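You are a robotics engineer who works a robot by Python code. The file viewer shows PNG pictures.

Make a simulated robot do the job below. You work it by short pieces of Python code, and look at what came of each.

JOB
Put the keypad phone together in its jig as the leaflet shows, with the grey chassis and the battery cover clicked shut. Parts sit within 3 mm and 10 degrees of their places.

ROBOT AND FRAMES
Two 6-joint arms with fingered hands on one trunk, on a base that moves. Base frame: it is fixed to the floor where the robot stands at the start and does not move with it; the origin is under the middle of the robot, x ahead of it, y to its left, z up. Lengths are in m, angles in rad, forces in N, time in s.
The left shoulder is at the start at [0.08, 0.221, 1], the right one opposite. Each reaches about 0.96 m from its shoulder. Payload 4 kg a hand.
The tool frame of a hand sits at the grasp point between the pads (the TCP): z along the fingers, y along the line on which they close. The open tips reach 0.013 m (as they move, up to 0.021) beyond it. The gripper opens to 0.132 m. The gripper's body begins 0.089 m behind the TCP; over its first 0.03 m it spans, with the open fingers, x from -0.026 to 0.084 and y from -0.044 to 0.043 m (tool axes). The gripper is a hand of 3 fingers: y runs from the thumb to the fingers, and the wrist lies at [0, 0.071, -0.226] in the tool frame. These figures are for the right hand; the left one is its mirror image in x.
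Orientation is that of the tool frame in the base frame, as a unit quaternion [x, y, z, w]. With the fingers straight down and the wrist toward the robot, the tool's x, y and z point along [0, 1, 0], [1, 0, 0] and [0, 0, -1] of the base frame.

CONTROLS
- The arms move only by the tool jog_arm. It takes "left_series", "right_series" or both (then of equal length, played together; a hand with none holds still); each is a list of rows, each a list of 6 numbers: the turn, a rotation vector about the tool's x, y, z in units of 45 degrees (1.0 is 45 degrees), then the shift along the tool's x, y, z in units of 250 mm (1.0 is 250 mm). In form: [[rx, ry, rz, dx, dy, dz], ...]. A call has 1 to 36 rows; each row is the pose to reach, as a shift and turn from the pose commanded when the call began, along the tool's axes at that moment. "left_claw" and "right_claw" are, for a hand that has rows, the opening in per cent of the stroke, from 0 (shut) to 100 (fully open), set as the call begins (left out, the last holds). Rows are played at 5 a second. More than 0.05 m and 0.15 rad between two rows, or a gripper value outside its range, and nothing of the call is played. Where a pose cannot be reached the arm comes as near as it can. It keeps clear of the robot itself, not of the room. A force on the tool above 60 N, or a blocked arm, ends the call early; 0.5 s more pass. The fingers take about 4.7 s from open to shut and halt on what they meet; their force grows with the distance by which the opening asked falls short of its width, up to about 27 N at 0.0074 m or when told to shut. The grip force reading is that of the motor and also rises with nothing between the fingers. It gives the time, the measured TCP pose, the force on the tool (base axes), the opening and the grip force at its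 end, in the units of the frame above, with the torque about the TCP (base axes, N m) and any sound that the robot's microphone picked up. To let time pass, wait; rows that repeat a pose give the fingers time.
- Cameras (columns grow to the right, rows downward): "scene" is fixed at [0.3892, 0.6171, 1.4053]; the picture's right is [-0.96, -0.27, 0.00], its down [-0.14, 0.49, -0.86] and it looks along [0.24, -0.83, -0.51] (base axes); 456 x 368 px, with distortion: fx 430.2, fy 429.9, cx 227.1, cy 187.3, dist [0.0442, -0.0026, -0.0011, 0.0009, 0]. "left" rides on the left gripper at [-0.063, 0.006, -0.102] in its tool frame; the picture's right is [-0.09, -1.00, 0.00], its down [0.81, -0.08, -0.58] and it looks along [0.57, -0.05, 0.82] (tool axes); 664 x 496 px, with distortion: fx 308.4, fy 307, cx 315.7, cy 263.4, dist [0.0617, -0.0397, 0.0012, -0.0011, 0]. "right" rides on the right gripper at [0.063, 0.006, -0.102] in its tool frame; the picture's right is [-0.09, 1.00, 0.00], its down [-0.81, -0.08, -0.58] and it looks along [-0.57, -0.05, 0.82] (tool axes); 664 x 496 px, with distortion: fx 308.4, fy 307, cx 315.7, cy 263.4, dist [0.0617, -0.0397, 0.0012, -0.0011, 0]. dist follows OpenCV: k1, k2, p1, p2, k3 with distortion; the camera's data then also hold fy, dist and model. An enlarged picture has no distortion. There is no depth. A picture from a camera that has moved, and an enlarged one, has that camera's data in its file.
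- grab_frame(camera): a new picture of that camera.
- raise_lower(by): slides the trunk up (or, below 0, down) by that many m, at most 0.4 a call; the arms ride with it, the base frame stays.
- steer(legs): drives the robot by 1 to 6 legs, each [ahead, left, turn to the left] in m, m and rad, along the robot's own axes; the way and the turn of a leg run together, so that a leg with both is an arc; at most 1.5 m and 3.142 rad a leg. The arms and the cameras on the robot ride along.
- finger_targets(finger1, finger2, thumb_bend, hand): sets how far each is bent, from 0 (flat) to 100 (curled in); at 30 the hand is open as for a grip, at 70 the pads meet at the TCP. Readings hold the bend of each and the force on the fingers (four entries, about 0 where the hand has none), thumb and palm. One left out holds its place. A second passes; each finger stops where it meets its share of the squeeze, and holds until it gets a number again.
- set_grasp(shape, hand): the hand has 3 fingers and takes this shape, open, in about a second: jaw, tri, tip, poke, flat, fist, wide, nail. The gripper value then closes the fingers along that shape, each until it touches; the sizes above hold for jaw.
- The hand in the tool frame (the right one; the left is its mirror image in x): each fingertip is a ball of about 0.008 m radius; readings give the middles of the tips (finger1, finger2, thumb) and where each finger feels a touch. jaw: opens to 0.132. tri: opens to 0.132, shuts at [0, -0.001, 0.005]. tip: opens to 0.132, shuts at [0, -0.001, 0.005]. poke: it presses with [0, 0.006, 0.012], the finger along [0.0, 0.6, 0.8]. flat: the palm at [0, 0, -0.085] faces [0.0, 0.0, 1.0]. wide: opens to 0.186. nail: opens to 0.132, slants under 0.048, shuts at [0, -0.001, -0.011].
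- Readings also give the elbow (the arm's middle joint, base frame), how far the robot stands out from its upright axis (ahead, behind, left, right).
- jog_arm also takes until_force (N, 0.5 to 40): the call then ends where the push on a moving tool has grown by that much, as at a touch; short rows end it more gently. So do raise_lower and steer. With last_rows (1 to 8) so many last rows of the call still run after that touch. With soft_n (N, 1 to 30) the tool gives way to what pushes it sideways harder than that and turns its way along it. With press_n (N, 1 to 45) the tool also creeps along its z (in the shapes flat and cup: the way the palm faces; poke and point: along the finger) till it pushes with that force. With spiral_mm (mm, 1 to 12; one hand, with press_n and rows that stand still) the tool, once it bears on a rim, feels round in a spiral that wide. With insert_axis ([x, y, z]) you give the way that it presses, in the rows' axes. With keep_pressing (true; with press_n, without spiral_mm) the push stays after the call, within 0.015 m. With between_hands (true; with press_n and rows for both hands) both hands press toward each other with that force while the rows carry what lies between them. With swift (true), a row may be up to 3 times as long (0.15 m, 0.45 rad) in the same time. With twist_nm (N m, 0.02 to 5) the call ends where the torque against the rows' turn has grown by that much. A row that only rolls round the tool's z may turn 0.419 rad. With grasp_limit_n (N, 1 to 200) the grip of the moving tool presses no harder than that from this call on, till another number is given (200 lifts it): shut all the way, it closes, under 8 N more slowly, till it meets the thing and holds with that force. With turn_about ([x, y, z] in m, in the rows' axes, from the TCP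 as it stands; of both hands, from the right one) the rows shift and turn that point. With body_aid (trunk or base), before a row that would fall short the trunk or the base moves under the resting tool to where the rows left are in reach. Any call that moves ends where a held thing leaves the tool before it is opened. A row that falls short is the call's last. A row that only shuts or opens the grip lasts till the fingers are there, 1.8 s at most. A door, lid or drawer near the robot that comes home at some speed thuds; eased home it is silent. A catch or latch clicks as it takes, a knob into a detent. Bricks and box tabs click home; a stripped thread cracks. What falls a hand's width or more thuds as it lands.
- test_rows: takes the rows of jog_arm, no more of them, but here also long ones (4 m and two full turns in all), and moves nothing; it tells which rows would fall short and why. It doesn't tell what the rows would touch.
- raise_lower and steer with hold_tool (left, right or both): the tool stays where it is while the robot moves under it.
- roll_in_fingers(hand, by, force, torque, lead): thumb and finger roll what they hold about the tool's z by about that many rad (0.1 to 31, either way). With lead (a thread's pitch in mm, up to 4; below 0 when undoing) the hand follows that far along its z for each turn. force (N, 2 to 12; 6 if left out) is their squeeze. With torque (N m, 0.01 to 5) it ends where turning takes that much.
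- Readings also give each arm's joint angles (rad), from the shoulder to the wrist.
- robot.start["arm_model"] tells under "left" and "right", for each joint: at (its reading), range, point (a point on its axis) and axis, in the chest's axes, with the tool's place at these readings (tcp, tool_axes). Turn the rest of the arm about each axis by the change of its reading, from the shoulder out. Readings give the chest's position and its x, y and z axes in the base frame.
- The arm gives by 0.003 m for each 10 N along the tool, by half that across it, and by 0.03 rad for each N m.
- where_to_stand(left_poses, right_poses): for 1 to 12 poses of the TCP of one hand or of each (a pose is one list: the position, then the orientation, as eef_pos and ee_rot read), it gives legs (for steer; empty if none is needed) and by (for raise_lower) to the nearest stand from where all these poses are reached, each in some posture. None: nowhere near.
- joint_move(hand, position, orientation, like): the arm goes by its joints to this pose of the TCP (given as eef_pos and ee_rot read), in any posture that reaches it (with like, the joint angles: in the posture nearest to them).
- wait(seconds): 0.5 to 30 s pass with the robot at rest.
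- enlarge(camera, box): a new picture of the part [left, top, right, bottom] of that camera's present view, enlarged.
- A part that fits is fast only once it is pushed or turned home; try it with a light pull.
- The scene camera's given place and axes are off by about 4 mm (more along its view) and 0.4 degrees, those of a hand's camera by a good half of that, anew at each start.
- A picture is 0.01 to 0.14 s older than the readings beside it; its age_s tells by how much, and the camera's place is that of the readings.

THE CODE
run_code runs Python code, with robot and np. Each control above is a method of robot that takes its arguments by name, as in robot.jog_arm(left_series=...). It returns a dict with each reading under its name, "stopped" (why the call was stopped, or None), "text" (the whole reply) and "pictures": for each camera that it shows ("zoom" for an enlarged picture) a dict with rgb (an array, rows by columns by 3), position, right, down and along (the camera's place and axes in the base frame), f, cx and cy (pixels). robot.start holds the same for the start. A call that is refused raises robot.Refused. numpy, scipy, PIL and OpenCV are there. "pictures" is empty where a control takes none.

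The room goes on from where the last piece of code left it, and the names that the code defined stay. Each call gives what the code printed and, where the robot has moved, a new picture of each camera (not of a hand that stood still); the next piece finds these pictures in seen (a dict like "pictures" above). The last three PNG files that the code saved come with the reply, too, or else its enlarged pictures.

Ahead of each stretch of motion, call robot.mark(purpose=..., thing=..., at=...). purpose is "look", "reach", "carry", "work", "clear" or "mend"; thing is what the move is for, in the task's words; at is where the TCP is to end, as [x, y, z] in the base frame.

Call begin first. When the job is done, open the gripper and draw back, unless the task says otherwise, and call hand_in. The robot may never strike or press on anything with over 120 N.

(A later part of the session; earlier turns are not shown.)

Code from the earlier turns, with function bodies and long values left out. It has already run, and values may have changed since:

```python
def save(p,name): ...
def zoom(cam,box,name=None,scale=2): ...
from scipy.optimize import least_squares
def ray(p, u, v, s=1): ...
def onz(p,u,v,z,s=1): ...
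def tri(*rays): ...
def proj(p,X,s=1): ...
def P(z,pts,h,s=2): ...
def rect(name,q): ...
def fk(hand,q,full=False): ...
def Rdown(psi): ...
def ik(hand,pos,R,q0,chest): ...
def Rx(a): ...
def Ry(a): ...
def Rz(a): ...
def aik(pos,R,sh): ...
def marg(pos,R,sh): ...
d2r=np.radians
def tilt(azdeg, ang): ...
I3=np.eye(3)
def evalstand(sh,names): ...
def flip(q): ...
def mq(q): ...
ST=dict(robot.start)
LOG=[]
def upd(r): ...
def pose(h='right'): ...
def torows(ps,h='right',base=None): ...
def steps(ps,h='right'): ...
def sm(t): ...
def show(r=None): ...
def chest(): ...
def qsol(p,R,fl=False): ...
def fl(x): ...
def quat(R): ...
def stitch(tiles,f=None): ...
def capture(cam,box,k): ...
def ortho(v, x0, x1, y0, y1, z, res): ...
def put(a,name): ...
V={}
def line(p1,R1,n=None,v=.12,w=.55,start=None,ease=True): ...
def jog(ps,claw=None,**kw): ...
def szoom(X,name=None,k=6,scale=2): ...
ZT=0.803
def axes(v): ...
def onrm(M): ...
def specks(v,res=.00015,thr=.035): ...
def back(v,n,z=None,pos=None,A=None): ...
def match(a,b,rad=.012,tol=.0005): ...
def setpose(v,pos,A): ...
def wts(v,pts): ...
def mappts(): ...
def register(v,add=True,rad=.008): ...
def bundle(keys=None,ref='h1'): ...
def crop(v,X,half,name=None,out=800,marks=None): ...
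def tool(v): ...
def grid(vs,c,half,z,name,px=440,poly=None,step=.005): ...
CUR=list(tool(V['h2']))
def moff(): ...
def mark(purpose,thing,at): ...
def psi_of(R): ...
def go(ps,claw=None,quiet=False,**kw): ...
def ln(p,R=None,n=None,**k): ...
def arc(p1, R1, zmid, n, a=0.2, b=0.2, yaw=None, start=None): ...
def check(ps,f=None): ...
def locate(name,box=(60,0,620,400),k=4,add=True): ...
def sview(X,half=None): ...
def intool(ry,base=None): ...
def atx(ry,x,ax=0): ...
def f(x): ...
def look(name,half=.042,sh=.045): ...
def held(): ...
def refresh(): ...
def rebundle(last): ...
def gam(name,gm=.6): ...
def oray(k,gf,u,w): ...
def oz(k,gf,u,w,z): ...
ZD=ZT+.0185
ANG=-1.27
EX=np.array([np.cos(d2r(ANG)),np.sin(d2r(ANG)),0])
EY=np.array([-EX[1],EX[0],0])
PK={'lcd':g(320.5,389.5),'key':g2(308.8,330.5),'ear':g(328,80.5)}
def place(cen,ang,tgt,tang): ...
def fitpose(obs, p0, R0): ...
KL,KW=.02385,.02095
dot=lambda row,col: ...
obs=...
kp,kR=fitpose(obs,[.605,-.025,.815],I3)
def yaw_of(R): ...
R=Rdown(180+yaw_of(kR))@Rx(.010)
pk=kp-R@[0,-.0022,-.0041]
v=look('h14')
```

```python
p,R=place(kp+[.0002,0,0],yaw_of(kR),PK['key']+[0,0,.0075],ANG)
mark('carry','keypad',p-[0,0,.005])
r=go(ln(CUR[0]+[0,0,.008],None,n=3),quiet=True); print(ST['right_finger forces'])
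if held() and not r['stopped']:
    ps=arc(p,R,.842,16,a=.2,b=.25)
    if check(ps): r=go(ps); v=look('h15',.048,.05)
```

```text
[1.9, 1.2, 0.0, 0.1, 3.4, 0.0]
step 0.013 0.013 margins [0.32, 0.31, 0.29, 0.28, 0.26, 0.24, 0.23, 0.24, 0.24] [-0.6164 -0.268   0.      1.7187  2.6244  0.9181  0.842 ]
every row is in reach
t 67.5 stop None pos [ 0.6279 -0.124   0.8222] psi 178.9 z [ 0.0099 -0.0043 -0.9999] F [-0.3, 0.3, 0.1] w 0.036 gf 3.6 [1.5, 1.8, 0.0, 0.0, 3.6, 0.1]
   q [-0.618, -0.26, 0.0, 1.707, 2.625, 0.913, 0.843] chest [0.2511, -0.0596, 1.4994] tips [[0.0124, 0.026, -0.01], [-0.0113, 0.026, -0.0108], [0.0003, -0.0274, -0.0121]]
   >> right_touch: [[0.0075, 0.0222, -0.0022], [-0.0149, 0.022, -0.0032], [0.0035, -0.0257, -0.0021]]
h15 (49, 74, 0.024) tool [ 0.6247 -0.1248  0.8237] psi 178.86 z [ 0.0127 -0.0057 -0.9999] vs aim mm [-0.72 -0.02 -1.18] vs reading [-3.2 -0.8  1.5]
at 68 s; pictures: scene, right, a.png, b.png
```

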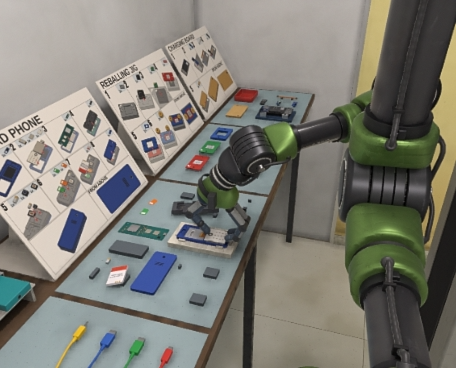

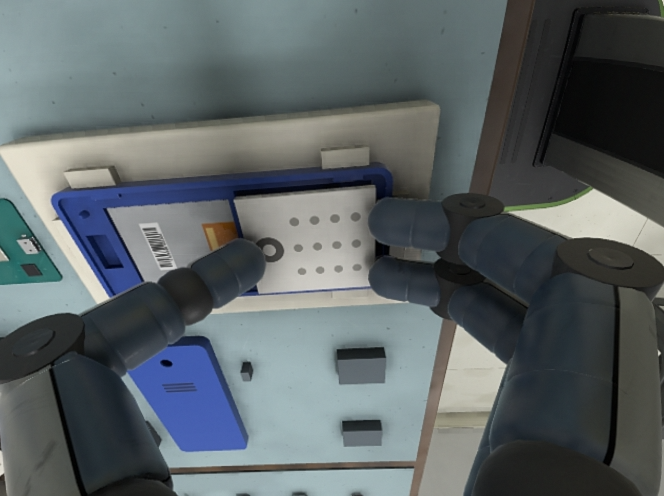

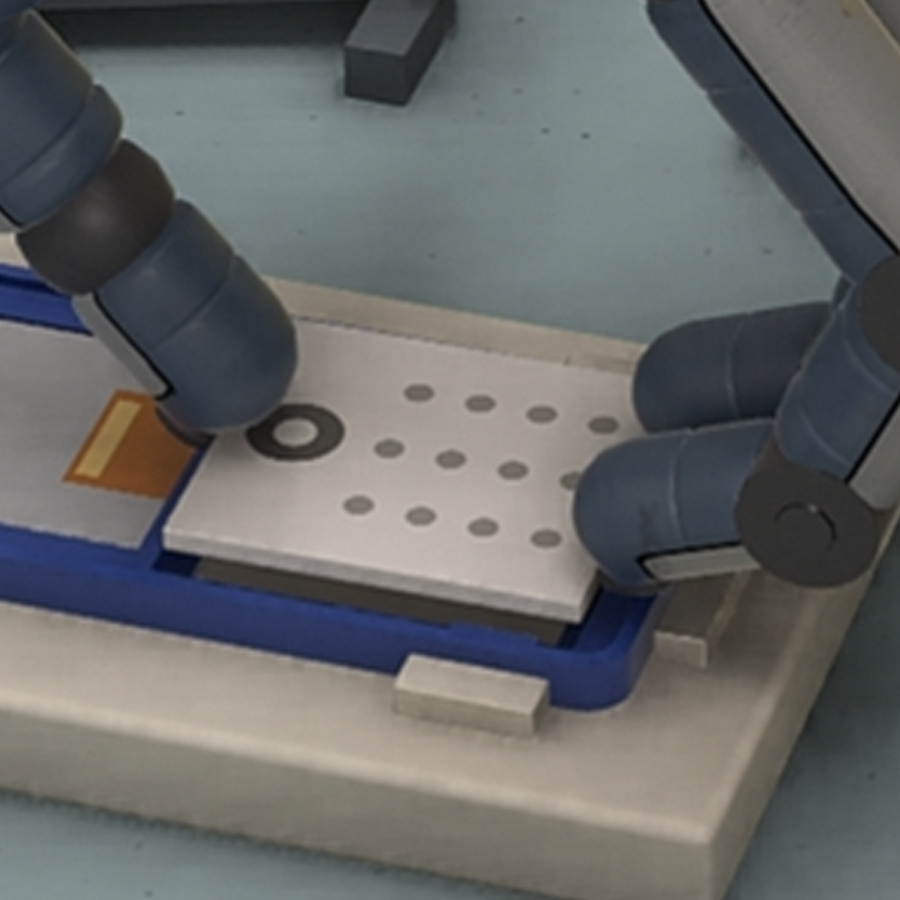

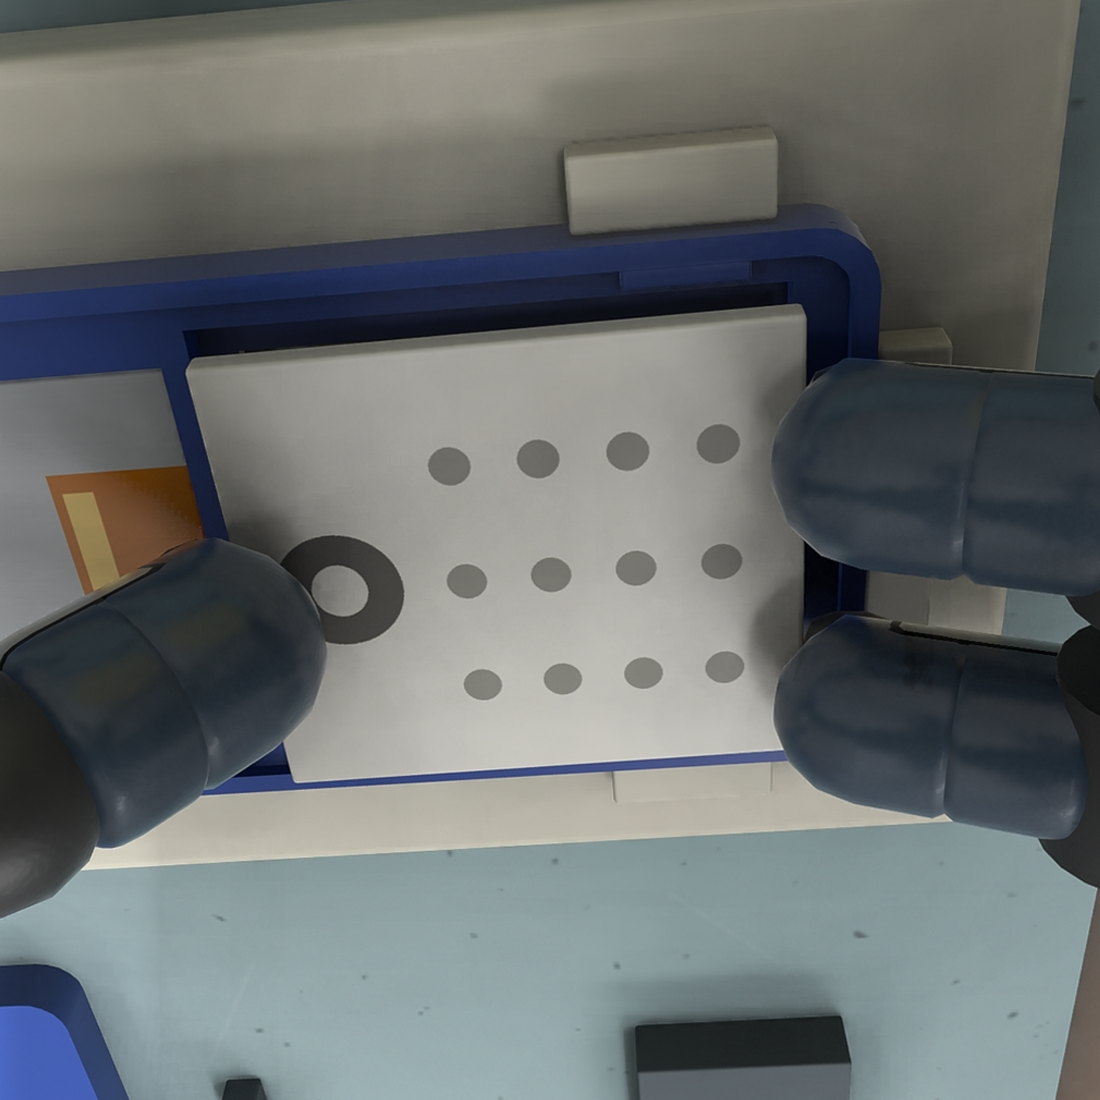

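```python
v=V['h15']
obs=[(dot(0,-1),ray(v['ch'],449.5,466.5)),(dot(3,-1),ray(v['ch'],718,443.5)),(dot(0,1),ray(v['ch'],482.5,684.5)),(dot(3,1),ray(v['ch'],725,667)),
(dot(0,-1),ray(v['cs'],419,393)),(dot(3,-1),ray(v['cs'],603,425)),(dot(0,1),ray(v['cs'],358,505)),(dot(3,1),ray(v['cs'],546,538.5))]
kp,kR=fitpose(obs,[.628,-.125,.828],I3)
print('pocket corners',[(onz(v['ch'],u,w,ZD)-PK['key'])@np.stack([EX,EY],1)*1e3 for u,w in((183,330),(790,282))])
def place6(cp,cR,tp,tR):
    D=tR@cR.T; return np.array(tp)+D@(CUR[0]-cp),D@CUR[1]
def inhand(cp,cR): return CUR[1].T@(cp-CUR[0]),CUR[1].T@cR
def where(H,ref):
    p=CUR[0]+CUR[1]@H[0]; R=CUR[1]@H[1]; print('part off mm',np.round((p-ref)@Rz(d2r(ANG))*1e3,2),'yaw off %.2f'%(yaw_of(R)-ANG),'normal',R[:,2]); return p,R
H=inhand(kp,kR)
p,R=place6(kp,kR,PK['key']+[0,0,.0032],Rz(d2r(ANG))@Ry(.03))
r=go(ln(p,R,n=5)); v=look('h16',.048,.05); where(H,PK['key'])
```

```text
pose [ 0.6273 -0.1246  0.8276] yaw -0.70 normal [-0.     -0.0072  1.    ] res [0.05 0.01 0.03 0.04 0.03 0.04 0.03 0.01]
pocket corners [array([ 24.7237, -21.5916]), array([-23.999 , -21.4555])]
t 68.9 stop None pos [ 0.6288 -0.1247  0.8213] psi 178.1 z [-0.0199 -0.0053 -0.9998] F [0.3, -0.8, -0.4] w 0.036 gf 3.6 [1.4, 1.8, 0.0, 0.1, 3.6, 0.0]
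   q [-0.602, -0.243, 0.0, 1.691, 2.655, 0.937, 0.822] chest [0.2512, -0.0596, 1.4994] tips [[0.0124, 0.026, -0.01], [-0.0113, 0.026, -0.0108], [0.0003, -0.0274, -0.0121]]
   >> right_touch: [[0.0083, 0.0221, -0.0033], [-0.0151, 0.022, -0.003], [0.0034, -0.0257, -0.0017]]
h16 (52, 83, 0.044) tool [ 0.626  -0.125   0.8214] psi 178.06 z [-0.0179 -0.0059 -0.9998] vs aim mm [0.73 0.02 0.47] vs reading [-2.8 -0.3  0.1]
part off mm [0.73 0.   3.67] yaw off -0.23 normal [ 0.0304 -0.0073  0.9995]
at 69 s; pictures: scene, a.png, b.png
```

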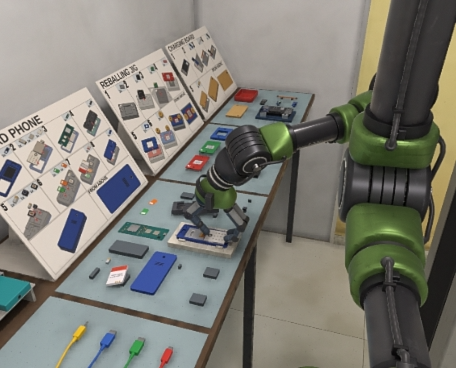

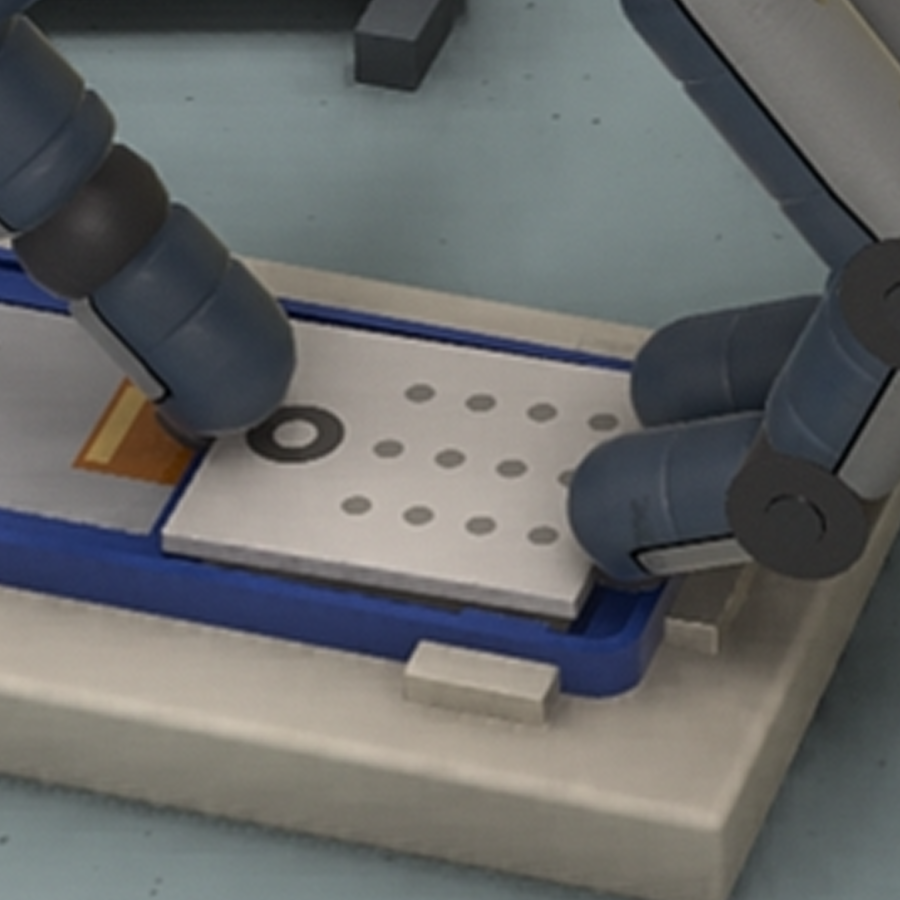

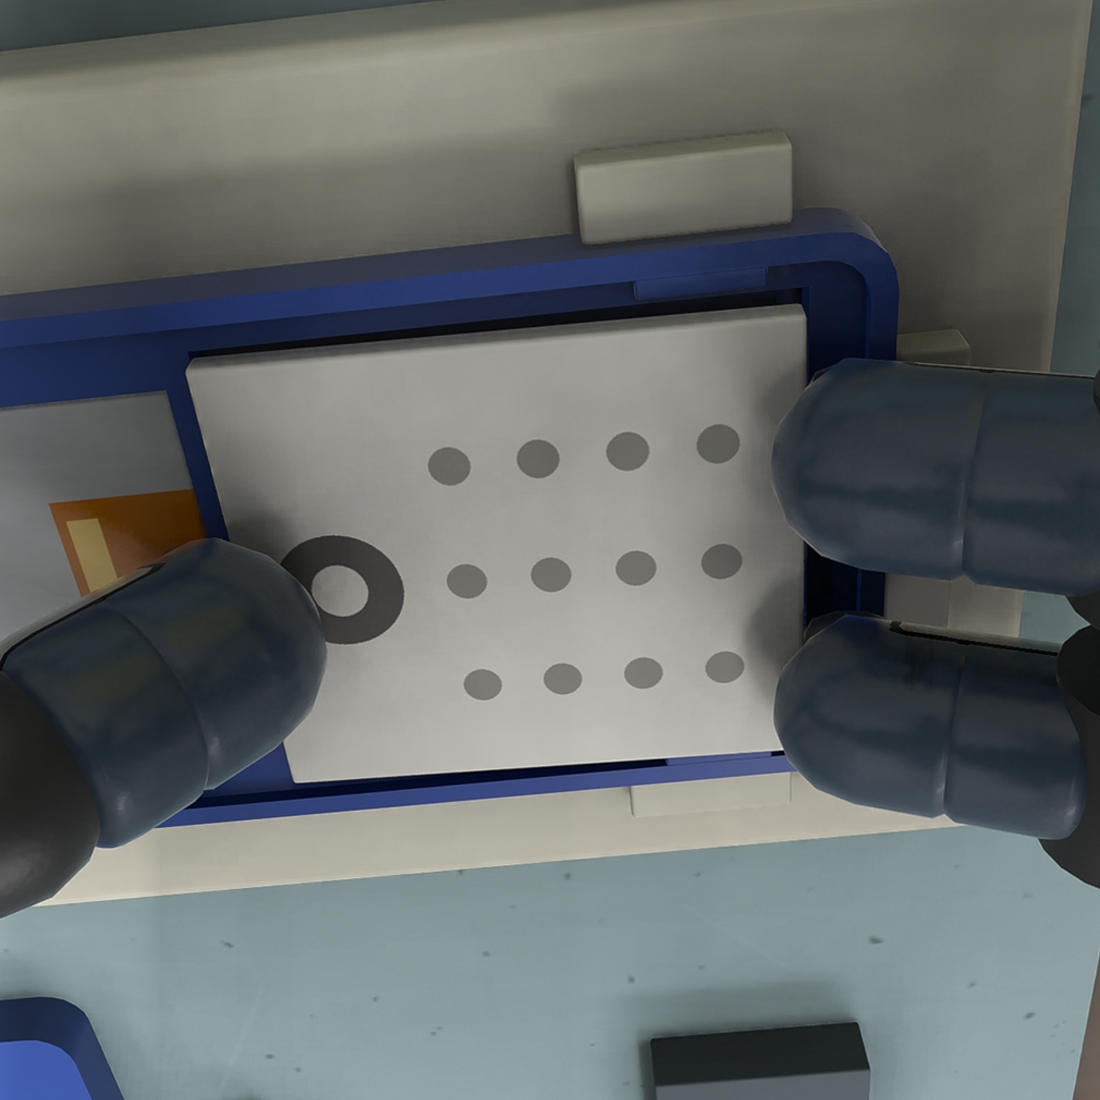

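```python
v=V['h16']; pc=[(onz(v['ch'],u,w,ZD)-PK['key'])@np.stack([EX,EY],1)*1e3 for u,w in((188,352),(806,287))]; print(pc)
dx=np.mean(pc,0)[0]*1e-3
r=go(ln(CUR[0]+[dx-.00073,0,-.0006],None,n=2)); v=look('h17',.048,.05); where(H,PK['key']+EX*dx)
```

```text
[array([ 24.7669, -21.4965]), array([-24.0106, -21.4532])]
t 69.4 stop None pos [ 0.6285 -0.1245  0.8209] psi 178.1 z [-0.0199 -0.0081 -0.9998] F [0.9, 0.2, -0.2] w 0.036 gf 3.7 [1.4, 1.8, 0.0, 0.1, 3.6, 0.1]
   q [-0.604, -0.241, 0.0, 1.689, 2.653, 0.939, 0.826] chest [0.2512, -0.0596, 1.4994] tips [[0.0124, 0.026, -0.01], [-0.0113, 0.026, -0.0108], [0.0003, -0.0274, -0.0121]]
   >> right_touch: [[0.0086, 0.0216, -0.0035], [-0.0149, 0.0224, -0.0032], [0.0037, -0.0265, -0.0014]]
h17 (50, 66, 0.026) tool [ 0.6257 -0.1249  0.8211] psi 177.92 z [-0.019  -0.0069 -0.9998] vs aim mm [-0.01  0.07  0.27] vs reading [-2.8 -0.4  0.2]
part off mm [-0.    0.06  3.33] yaw off -0.37 normal [ 0.0315 -0.0063  0.9995]
at 69 s; pictures: scene, a.png, b.png
```

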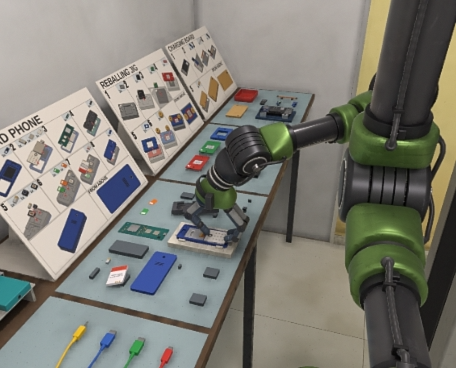

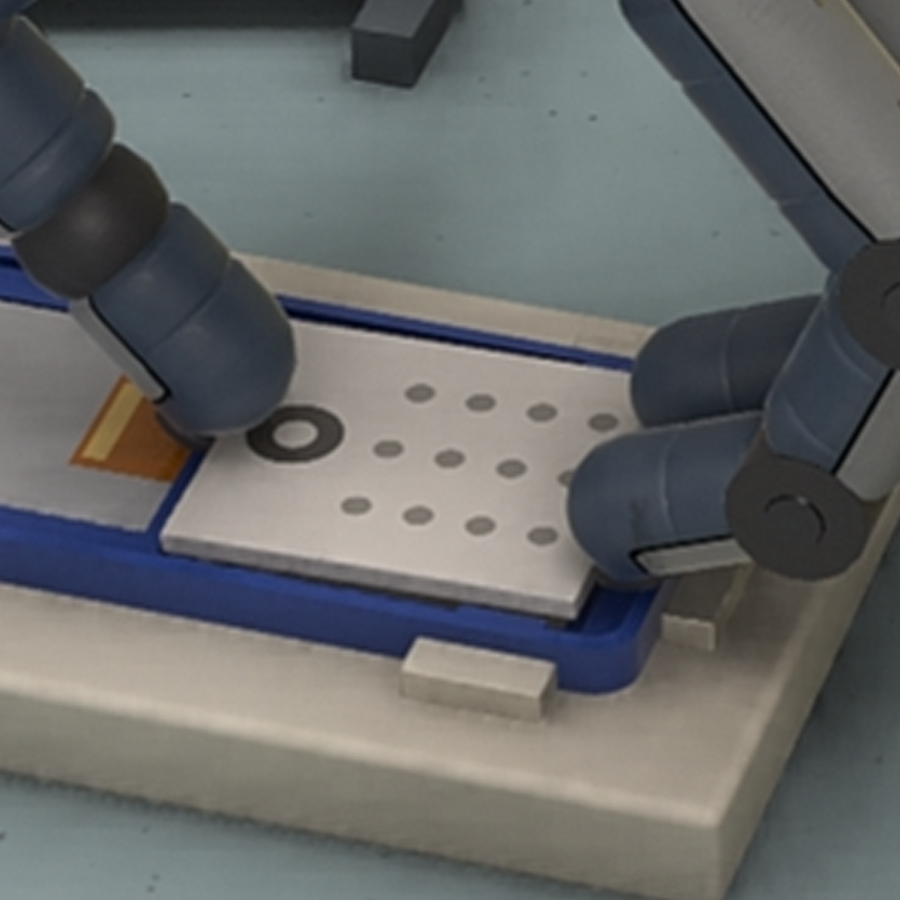

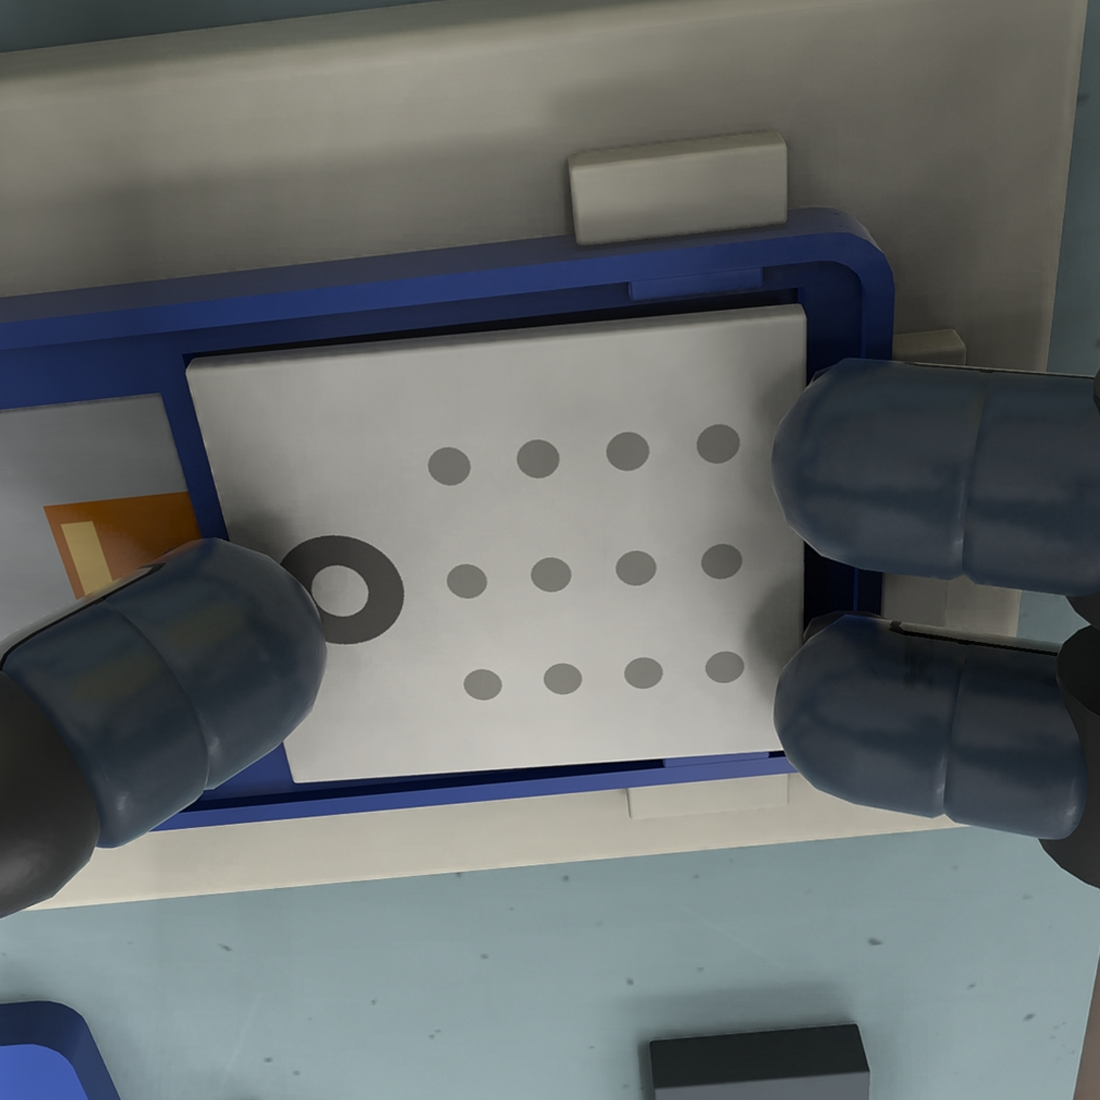

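```python
mark('clear','keypad',CUR[0]+[0,0,.02])
r=go([tuple(CUR)]*3+ln(CUR[0]+[0,0,.02],None,n=5),claw=32); v=look('h18',.055,.055)
```

```text
t 72.0 stop None pos [ 0.6279 -0.1243  0.8395] psi 178.1 z [-0.0199 -0.0081 -0.9998] F [-0.2, 0.0, -0.1] w 0.0419 gf 0.1 [0.0, 0.0, 0.1, 0.0, 0.1, 0.1]
   q [-0.604, -0.253, 0.0, 1.758, 2.672, 0.988, 0.794] chest [0.2512, -0.0596, 1.4994] tips [[0.0125, 0.0302, -0.0099], [-0.0119, 0.0287, -0.0112], [0.0001, -0.0299, -0.0116]]
h18 (77, 112, 0.027) tool [ 0.6255 -0.1252  0.8404] psi 177.92 z [-0.0195 -0.0068 -0.9998] vs aim mm [-0.16 -0.29 -0.64] vs reading [-2.4 -0.9  0.9]
at 72 s; pictures: scene, right, a.png, b.png
```

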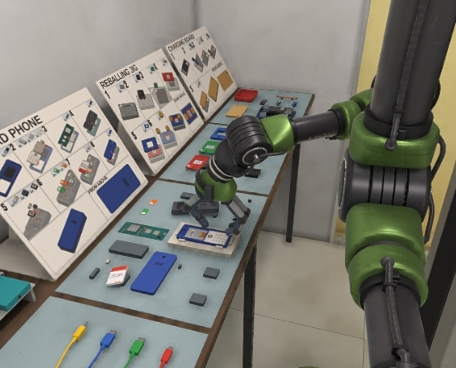

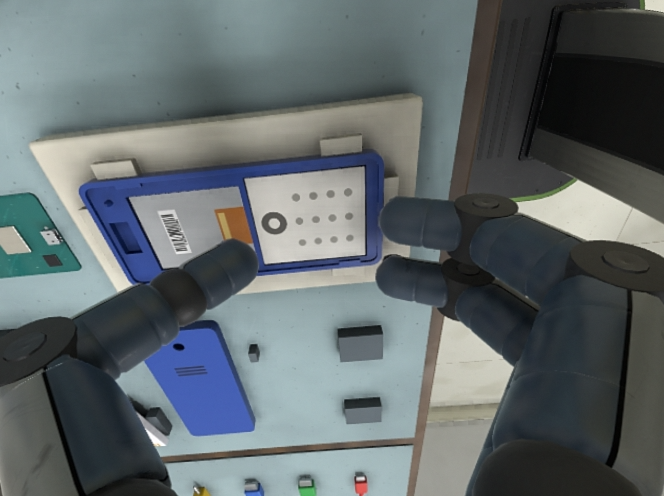

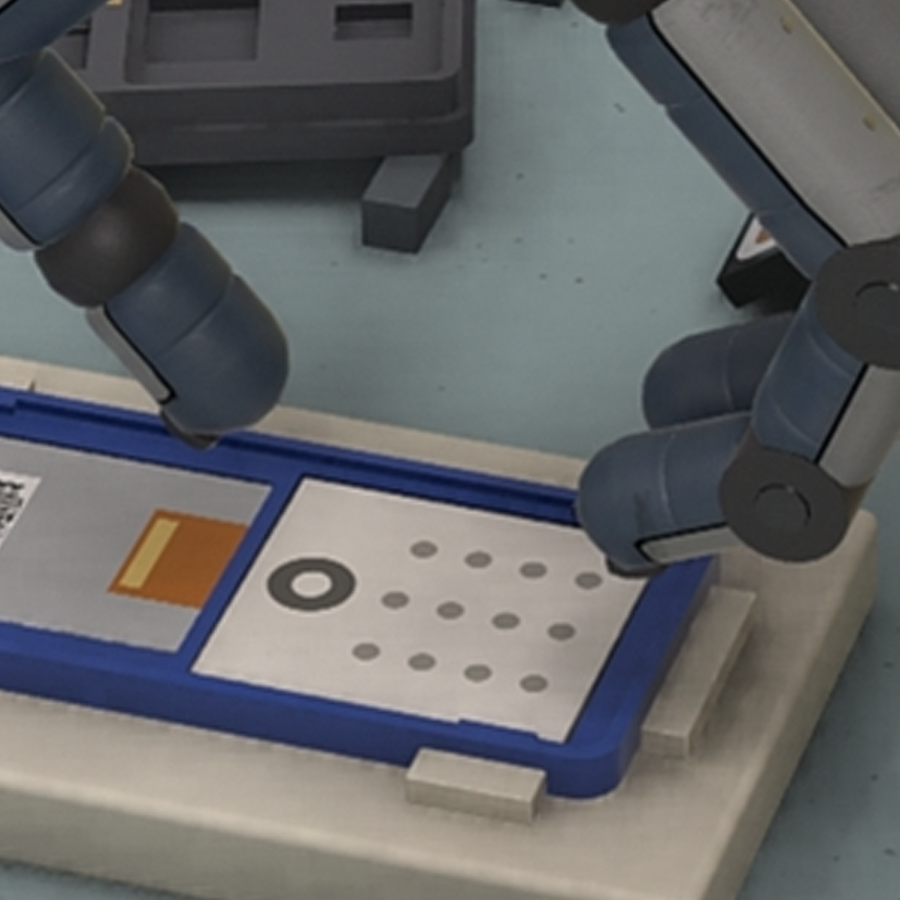

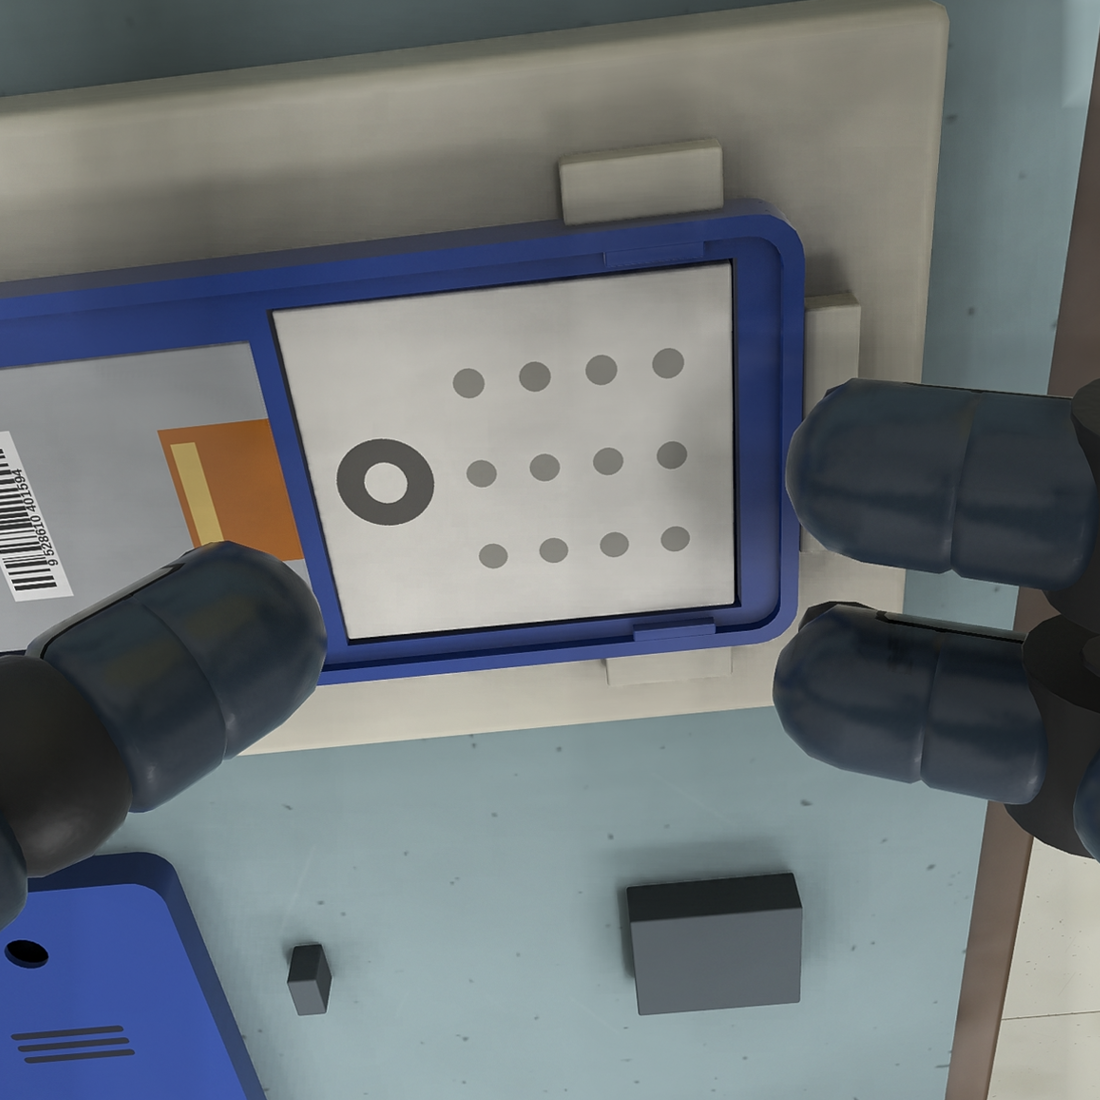

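```python
def atxk(k,ry,x):
    o,d=intool(ry,tool(V[k])); return (o+d*(x-o[0])/d[0])*1e3
for k,dip,tj in (('h10',(647,545),(232,252)),('h15',(806,526),(97,217)),('h18',(781,510),(103,240)),('h6',(722,506),(161,263))):
    print(k,'DIP',atxk(k,ray(V[k]['cs'],*dip),-.021),'thumb joint',atxk(k,ray(V[k]['cs'],*tj),0),V[k]['tips'][:,1:].ravel()*1e3)
T=np.array([l['right_fingertips'] for l in LOG if l.get('right_shape')=='nail' and l['right_gripper_width']<.05])*1e3
T=np.unique(T,axis=0); dy=(T[:,0,1]+T[:,1,1])/2-T[:,2,1]
for n in range(3): print(n,np.polyfit(dy,T[:,n,1],1),np.polyfit(dy,T[:,n,2],1))
g=grid(['h2','h1'],[.646,-.3125],.011,ZT+.0025,'a.png')
```

```text
h10 DIP [-21.      27.3326 -17.4356] thumb joint [  0.     -22.4081 -25.1279] [  5.  -11.1   6.3 -12.1  -5.1 -12.9]
h15 DIP [-21.      46.8146 -20.7567] thumb joint [  0.     -41.1269 -27.8976] [ 26.  -10.   26.  -10.8 -27.4 -12.1]
h18 DIP [-21.      48.9867 -20.7537] thumb joint [ -0.     -43.9347 -27.8116] [ 30.2  -9.9  28.7 -11.2 -29.9 -11.6]
h6 DIP [-21.      45.5799 -20.046 ] thumb joint [  0.     -39.9977 -27.3924] [ 24.9 -10.7  25.5 -11.5 -24.7 -12.3]
0 [ 0.5073 -0.6855] [  0.0172 -11.3152]
1 [0.4664 1.3245] [  0.0218 -12.2024]
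2 [-0.5132  0.3195] [  0.0207 -13.0629]
at 72 s; pictures: a.png
```

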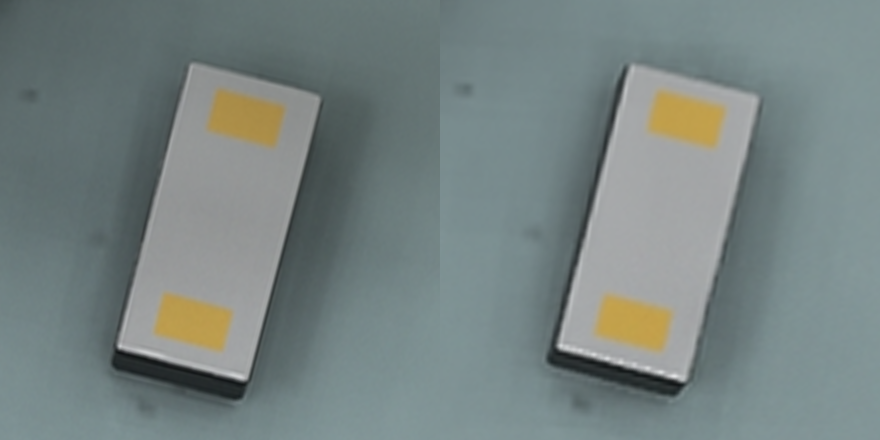

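```python
def nails(dy):
    af=d2r(42-11*(dy-10.5)/41.5); at=d2r(17-13*(dy-10.5)/41.5)
    c=np.array([[12,.507*dy-.69,.0172*dy-11.3],[-12,.466*dy+1.32,.0218*dy-12.2],[0,-.513*dy+.32,.0207*dy-13.06]])
    n=c+[[0,-9.2*np.sin(af),9.2*np.cos(af)]]*2+[[0,10.2*np.sin(at),10.2*np.cos(at)]] if False else c+np.array([[0,-9.2*np.sin(af),9.2*np.cos(af)]]*2+[[0,10.2*np.sin(at),10.2*np.cos(at)]])
    return c,n
print(nails(22.7)[1])
EAR=g(219.5,222.5); EARang=-14.6; print(EAR)
PIN=np.array([.0062,-.002,-.0032])
Re=Rdown(180+EARang-9.5)@Rx(d2r(4)); pe=np.array([EAR[0],EAR[1],ZT+.0013])-Re@PIN
ps=arc(pe+[0,0,.005],Re,.845,18,a=.1,b=.28)
if check(ps):
    mark('reach','earpiece',pe); r=go(ps,claw=9.8); v=look('h19',.028,.035)
```

```text
[[ 12.       5.0584  -3.7363]
 [-12.       6.1377  -4.5318]
 [  0.      -8.9997  -2.6587]]
[ 0.6459 -0.3125  0.8055]
step 0.020 0.042 margins [0.19, 0.19, 0.19, 0.19, 0.19, 0.19, 0.19, 0.2, 0.21, 0.21] [-0.0411 -0.3377  0.      1.7022  2.6508  0.7165  0.7268]
every row is in reach
t 77.0 stop None pos [ 0.6517 -0.3051  0.8055] psi 156.2 z [ 0.059  -0.0283 -0.9979] F [0.1, -0.3, 0.8] w 0.0118 gf 0.0 [0.1, 0.1, 0.0, 0.0, 0.0, 0.0]
   q [-0.042, -0.33, 0.0, 1.698, 2.656, 0.716, 0.716] chest [0.251, -0.0599, 1.4994] tips [[0.0122, 0.0138, -0.0098], [-0.0117, 0.0142, -0.0099], [-0.0005, -0.0163, -0.0125]]
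h19 (57, 105, 0.026) tool [ 0.6469 -0.3062  0.8072] psi 156.24 z [ 0.0621 -0.0299 -0.9976] vs aim mm [ 0.07 -0.15  1.27] vs reading [-4.8 -1.1  1.7]
at 77 s; pictures: scene, right, a.png, b.png
```

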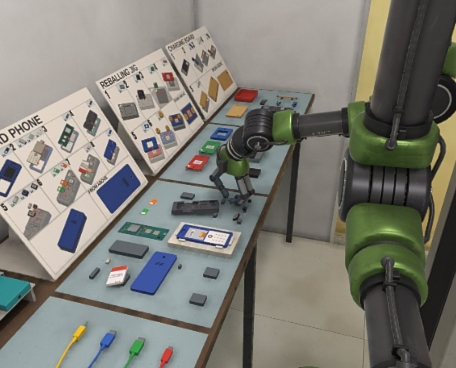

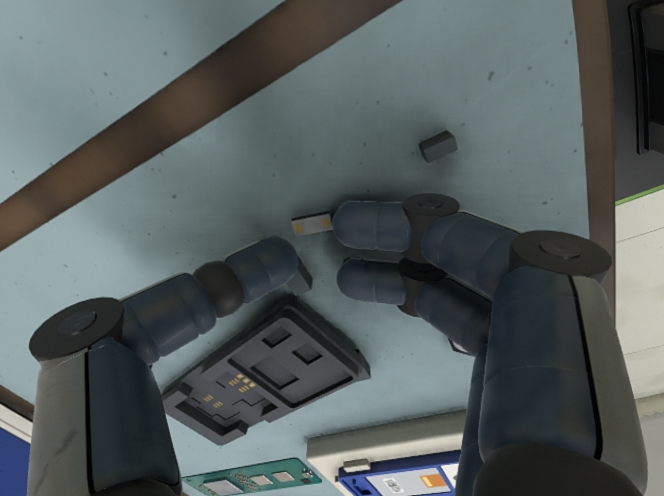

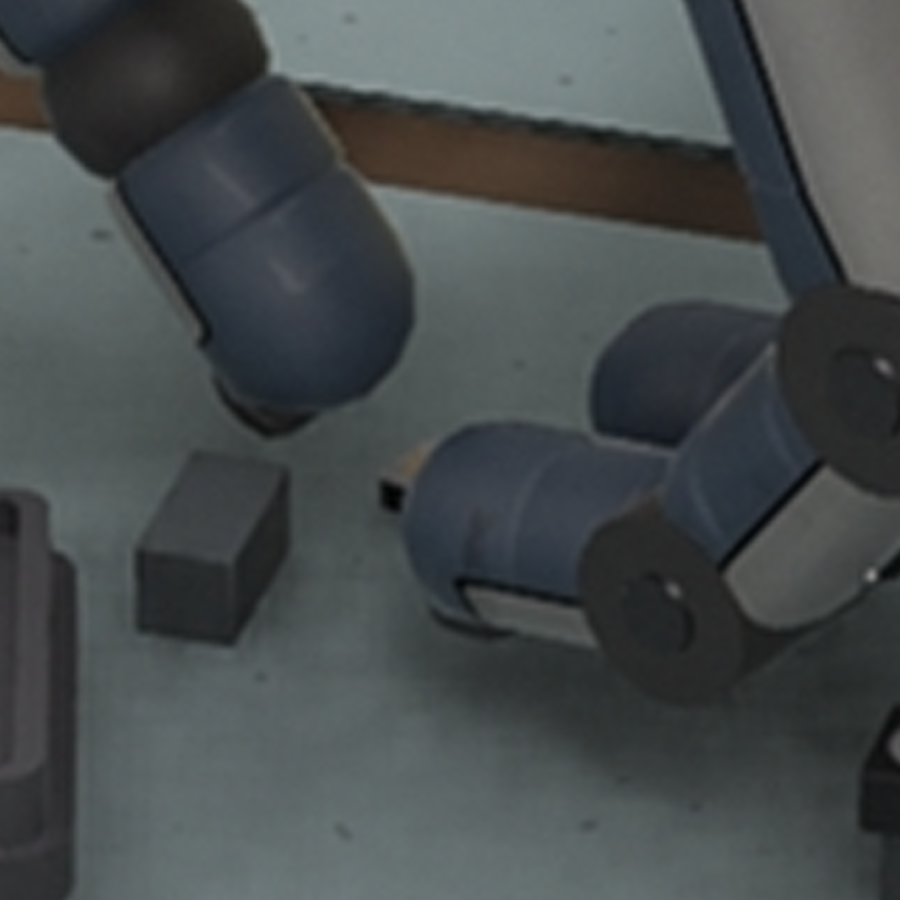

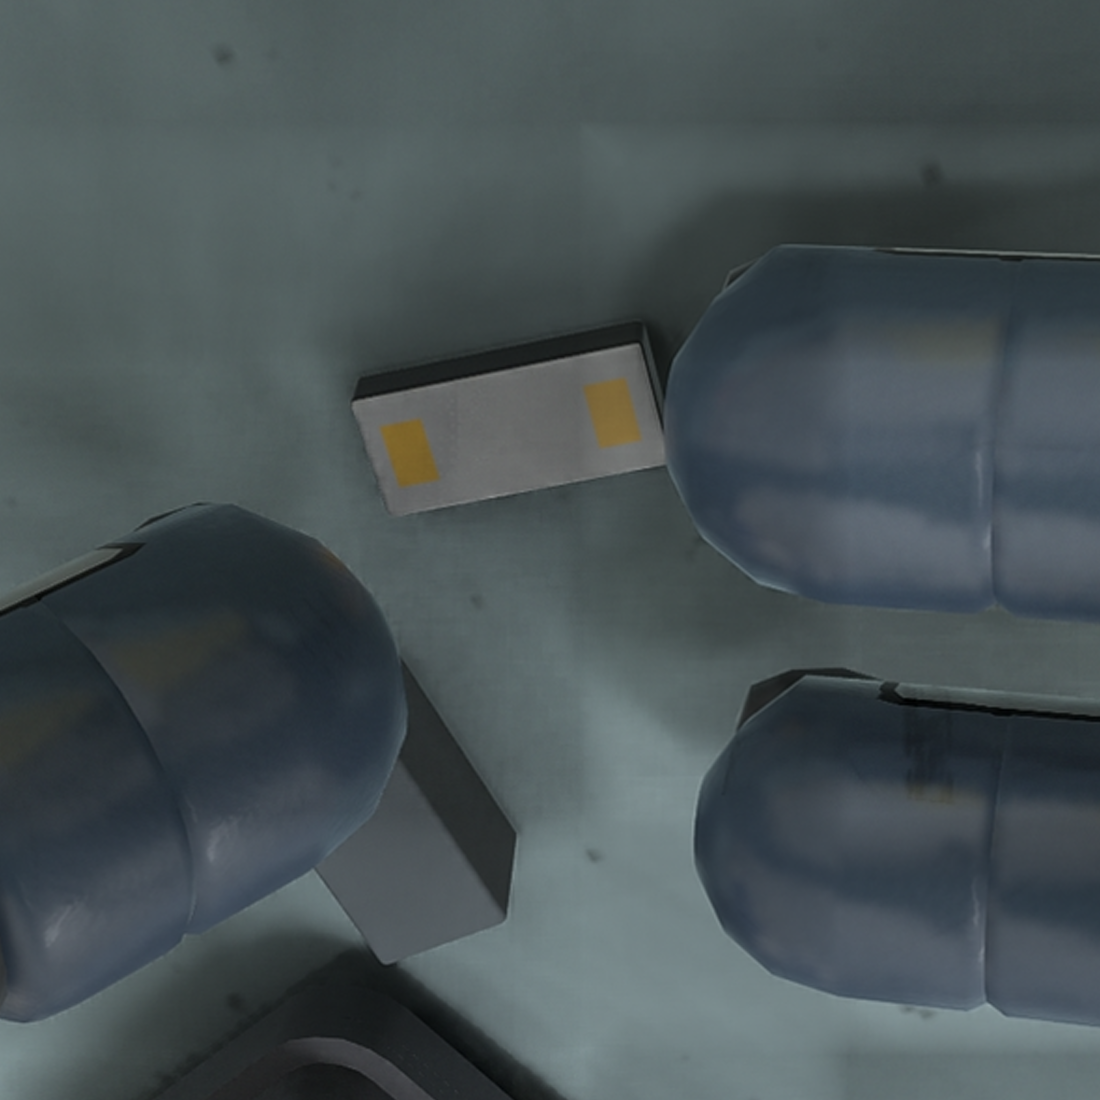

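```python
v=V['h19']; ch,cs=v['ch'],v['cs']
def ball(rs,r,x0,k=None):
    s=least_squares(lambda c:[np.linalg.norm(np.cross(c-o,d))-r for o,d in rs],x0,x_scale=1e-3); return s.x
def balls(v,d):
    p,R=tool(v)
    for n,(hp,sp) in d.items():
        c=ball([ray(v['ch'],*q) for q in hp]+[ray(v['cs'],*q) for q in sp],.00885 if n==2 else .00795,p+R@v['tips'][n]); print(n,np.round(R.T@(c-p)*1e3,2),v['tips'][n]*1e3)
balls(v,{0:([(780,244),(700,318),(672,362),(663,408),(666,452),(682,500),(714,545),(757,583)],[(591,405),(595,372),(615,335),(645,311),(596,430)]),
1:([(805,675),(740,727),(704,775),(694,828),(701,885),(722,930),(770,974)],[(405,525),(410,490),(430,455),(460,430),(410,560),(428,598)]),
2:([(210,503),(262,516),(325,548),(372,595),(400,655),(408,710),(400,760)],[(414,295),(408,258),(407,335),(385,372),(355,397),(320,410)])})
print('block',onz(ch,507,918,ZT+.008),onz(ch,386,965,ZT+.008),onz(ch,517,832,ZT),onz(cs,289,467,ZT+.008),onz(cs,193,452,ZT+.008),onz(cs,289,545,ZT),onz(ch,403,660,ZT))
q=np.array([onz(ch,*p,ZT+.0025) for p in((351,403),(639,343),(668,464),(392,517))]); rect('ear',q)
def boxdist(P,lo,hi): return np.linalg.norm(np.maximum(np.maximum(lo-P,P-hi),0),axis=-1)
for sx in (0,.0005,.001):
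  for dy in (30,26,22.7):
    c=nails(dy)[0][2]*1e-3; P=np.array([pe+Re@(c+[sx,0,0]+t*np.array([0,-.0162,-.0138])) for t in np.linspace(0,1,8)])
    print(sx,dy,boxdist(P,np.array([.658,-.3032,0]),np.array([.6665,-.288,ZT+.008])).min()*1e3-8.85)
```

```text
0 [ 11.81  14.04 -10.61] [12.2 13.8 -9.8]
1 [-11.33  14.12 -10.6 ] [-11.7  14.2  -9.9]
2 [  0.3  -15.86 -11.85] [ -0.5 -16.3 -12.5]
block [ 0.659  -0.2885  0.811 ] [ 0.6669 -0.2885  0.811 ] [ 0.6592 -0.2883  0.803 ] [ 0.6588 -0.3024  0.811 ] [ 0.6666 -0.3025  0.811 ] [ 0.6592 -0.3037  0.803 ] [ 0.659  -0.3016  0.803 ]
ear c [ 0.6459 -0.3122  0.8055] e1 14.7 mm 165.6 deg e2 6.8 mm 75.7 deg
0 30 0.47888754262164035
0 26 -0.31782119012542154
0 22.7 -0.789753051385313
0.0005 30 0.9048112203873071
0.0005 26 0.10910816262606993
0.0005 22.7 -0.3391172785302228
0.001 30 1.3333773486731975
0.001 26 0.5432509226355808
0.001 22.7 0.11675351086301156
at 77 s; pictures: none, as the robot has not moved
```

```python
EAR=q.mean(0); PIN=np.array([.0055,-.0022,-.0032]); Re=CUR[1]; pe=np.array([EAR[0],EAR[1],ZT+.0017])-Re@PIN; print(pe)
r=go(ln(pe,None,n=5)); v=look('h20',.028,.035); print(CUR[1].T@(EAR-CUR[0])*1e3)
```

```text
[ 0.6463 -0.3064  0.8013]
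t 78.2 stop None pos [ 0.6503 -0.3054  0.8008] psi 156.2 z [ 0.0574 -0.0294 -0.9979] F [-1.0, -0.8, -0.5] w 0.0118 gf 0.0 [0.0, 0.0, 0.0, 0.0, 0.0, 0.0]
   q [-0.042, -0.326, 0.0, 1.677, 2.646, 0.703, 0.73] chest [0.2511, -0.0599, 1.4994] tips [[0.0122, 0.0138, -0.0098], [-0.0117, 0.0142, -0.0099], [-0.0005, -0.0163, -0.0125]]
h20 (50, 84, 0.021) tool [ 0.6465 -0.306   0.8016] psi 156.22 z [ 0.0617 -0.0303 -0.9976] vs aim mm [0.18 0.43 0.25] vs reading [-3.8 -0.6  0.8]
[ 5.967  -2.245  -3.7486]
at 78 s; pictures: scene, right, a.png, b.png
```

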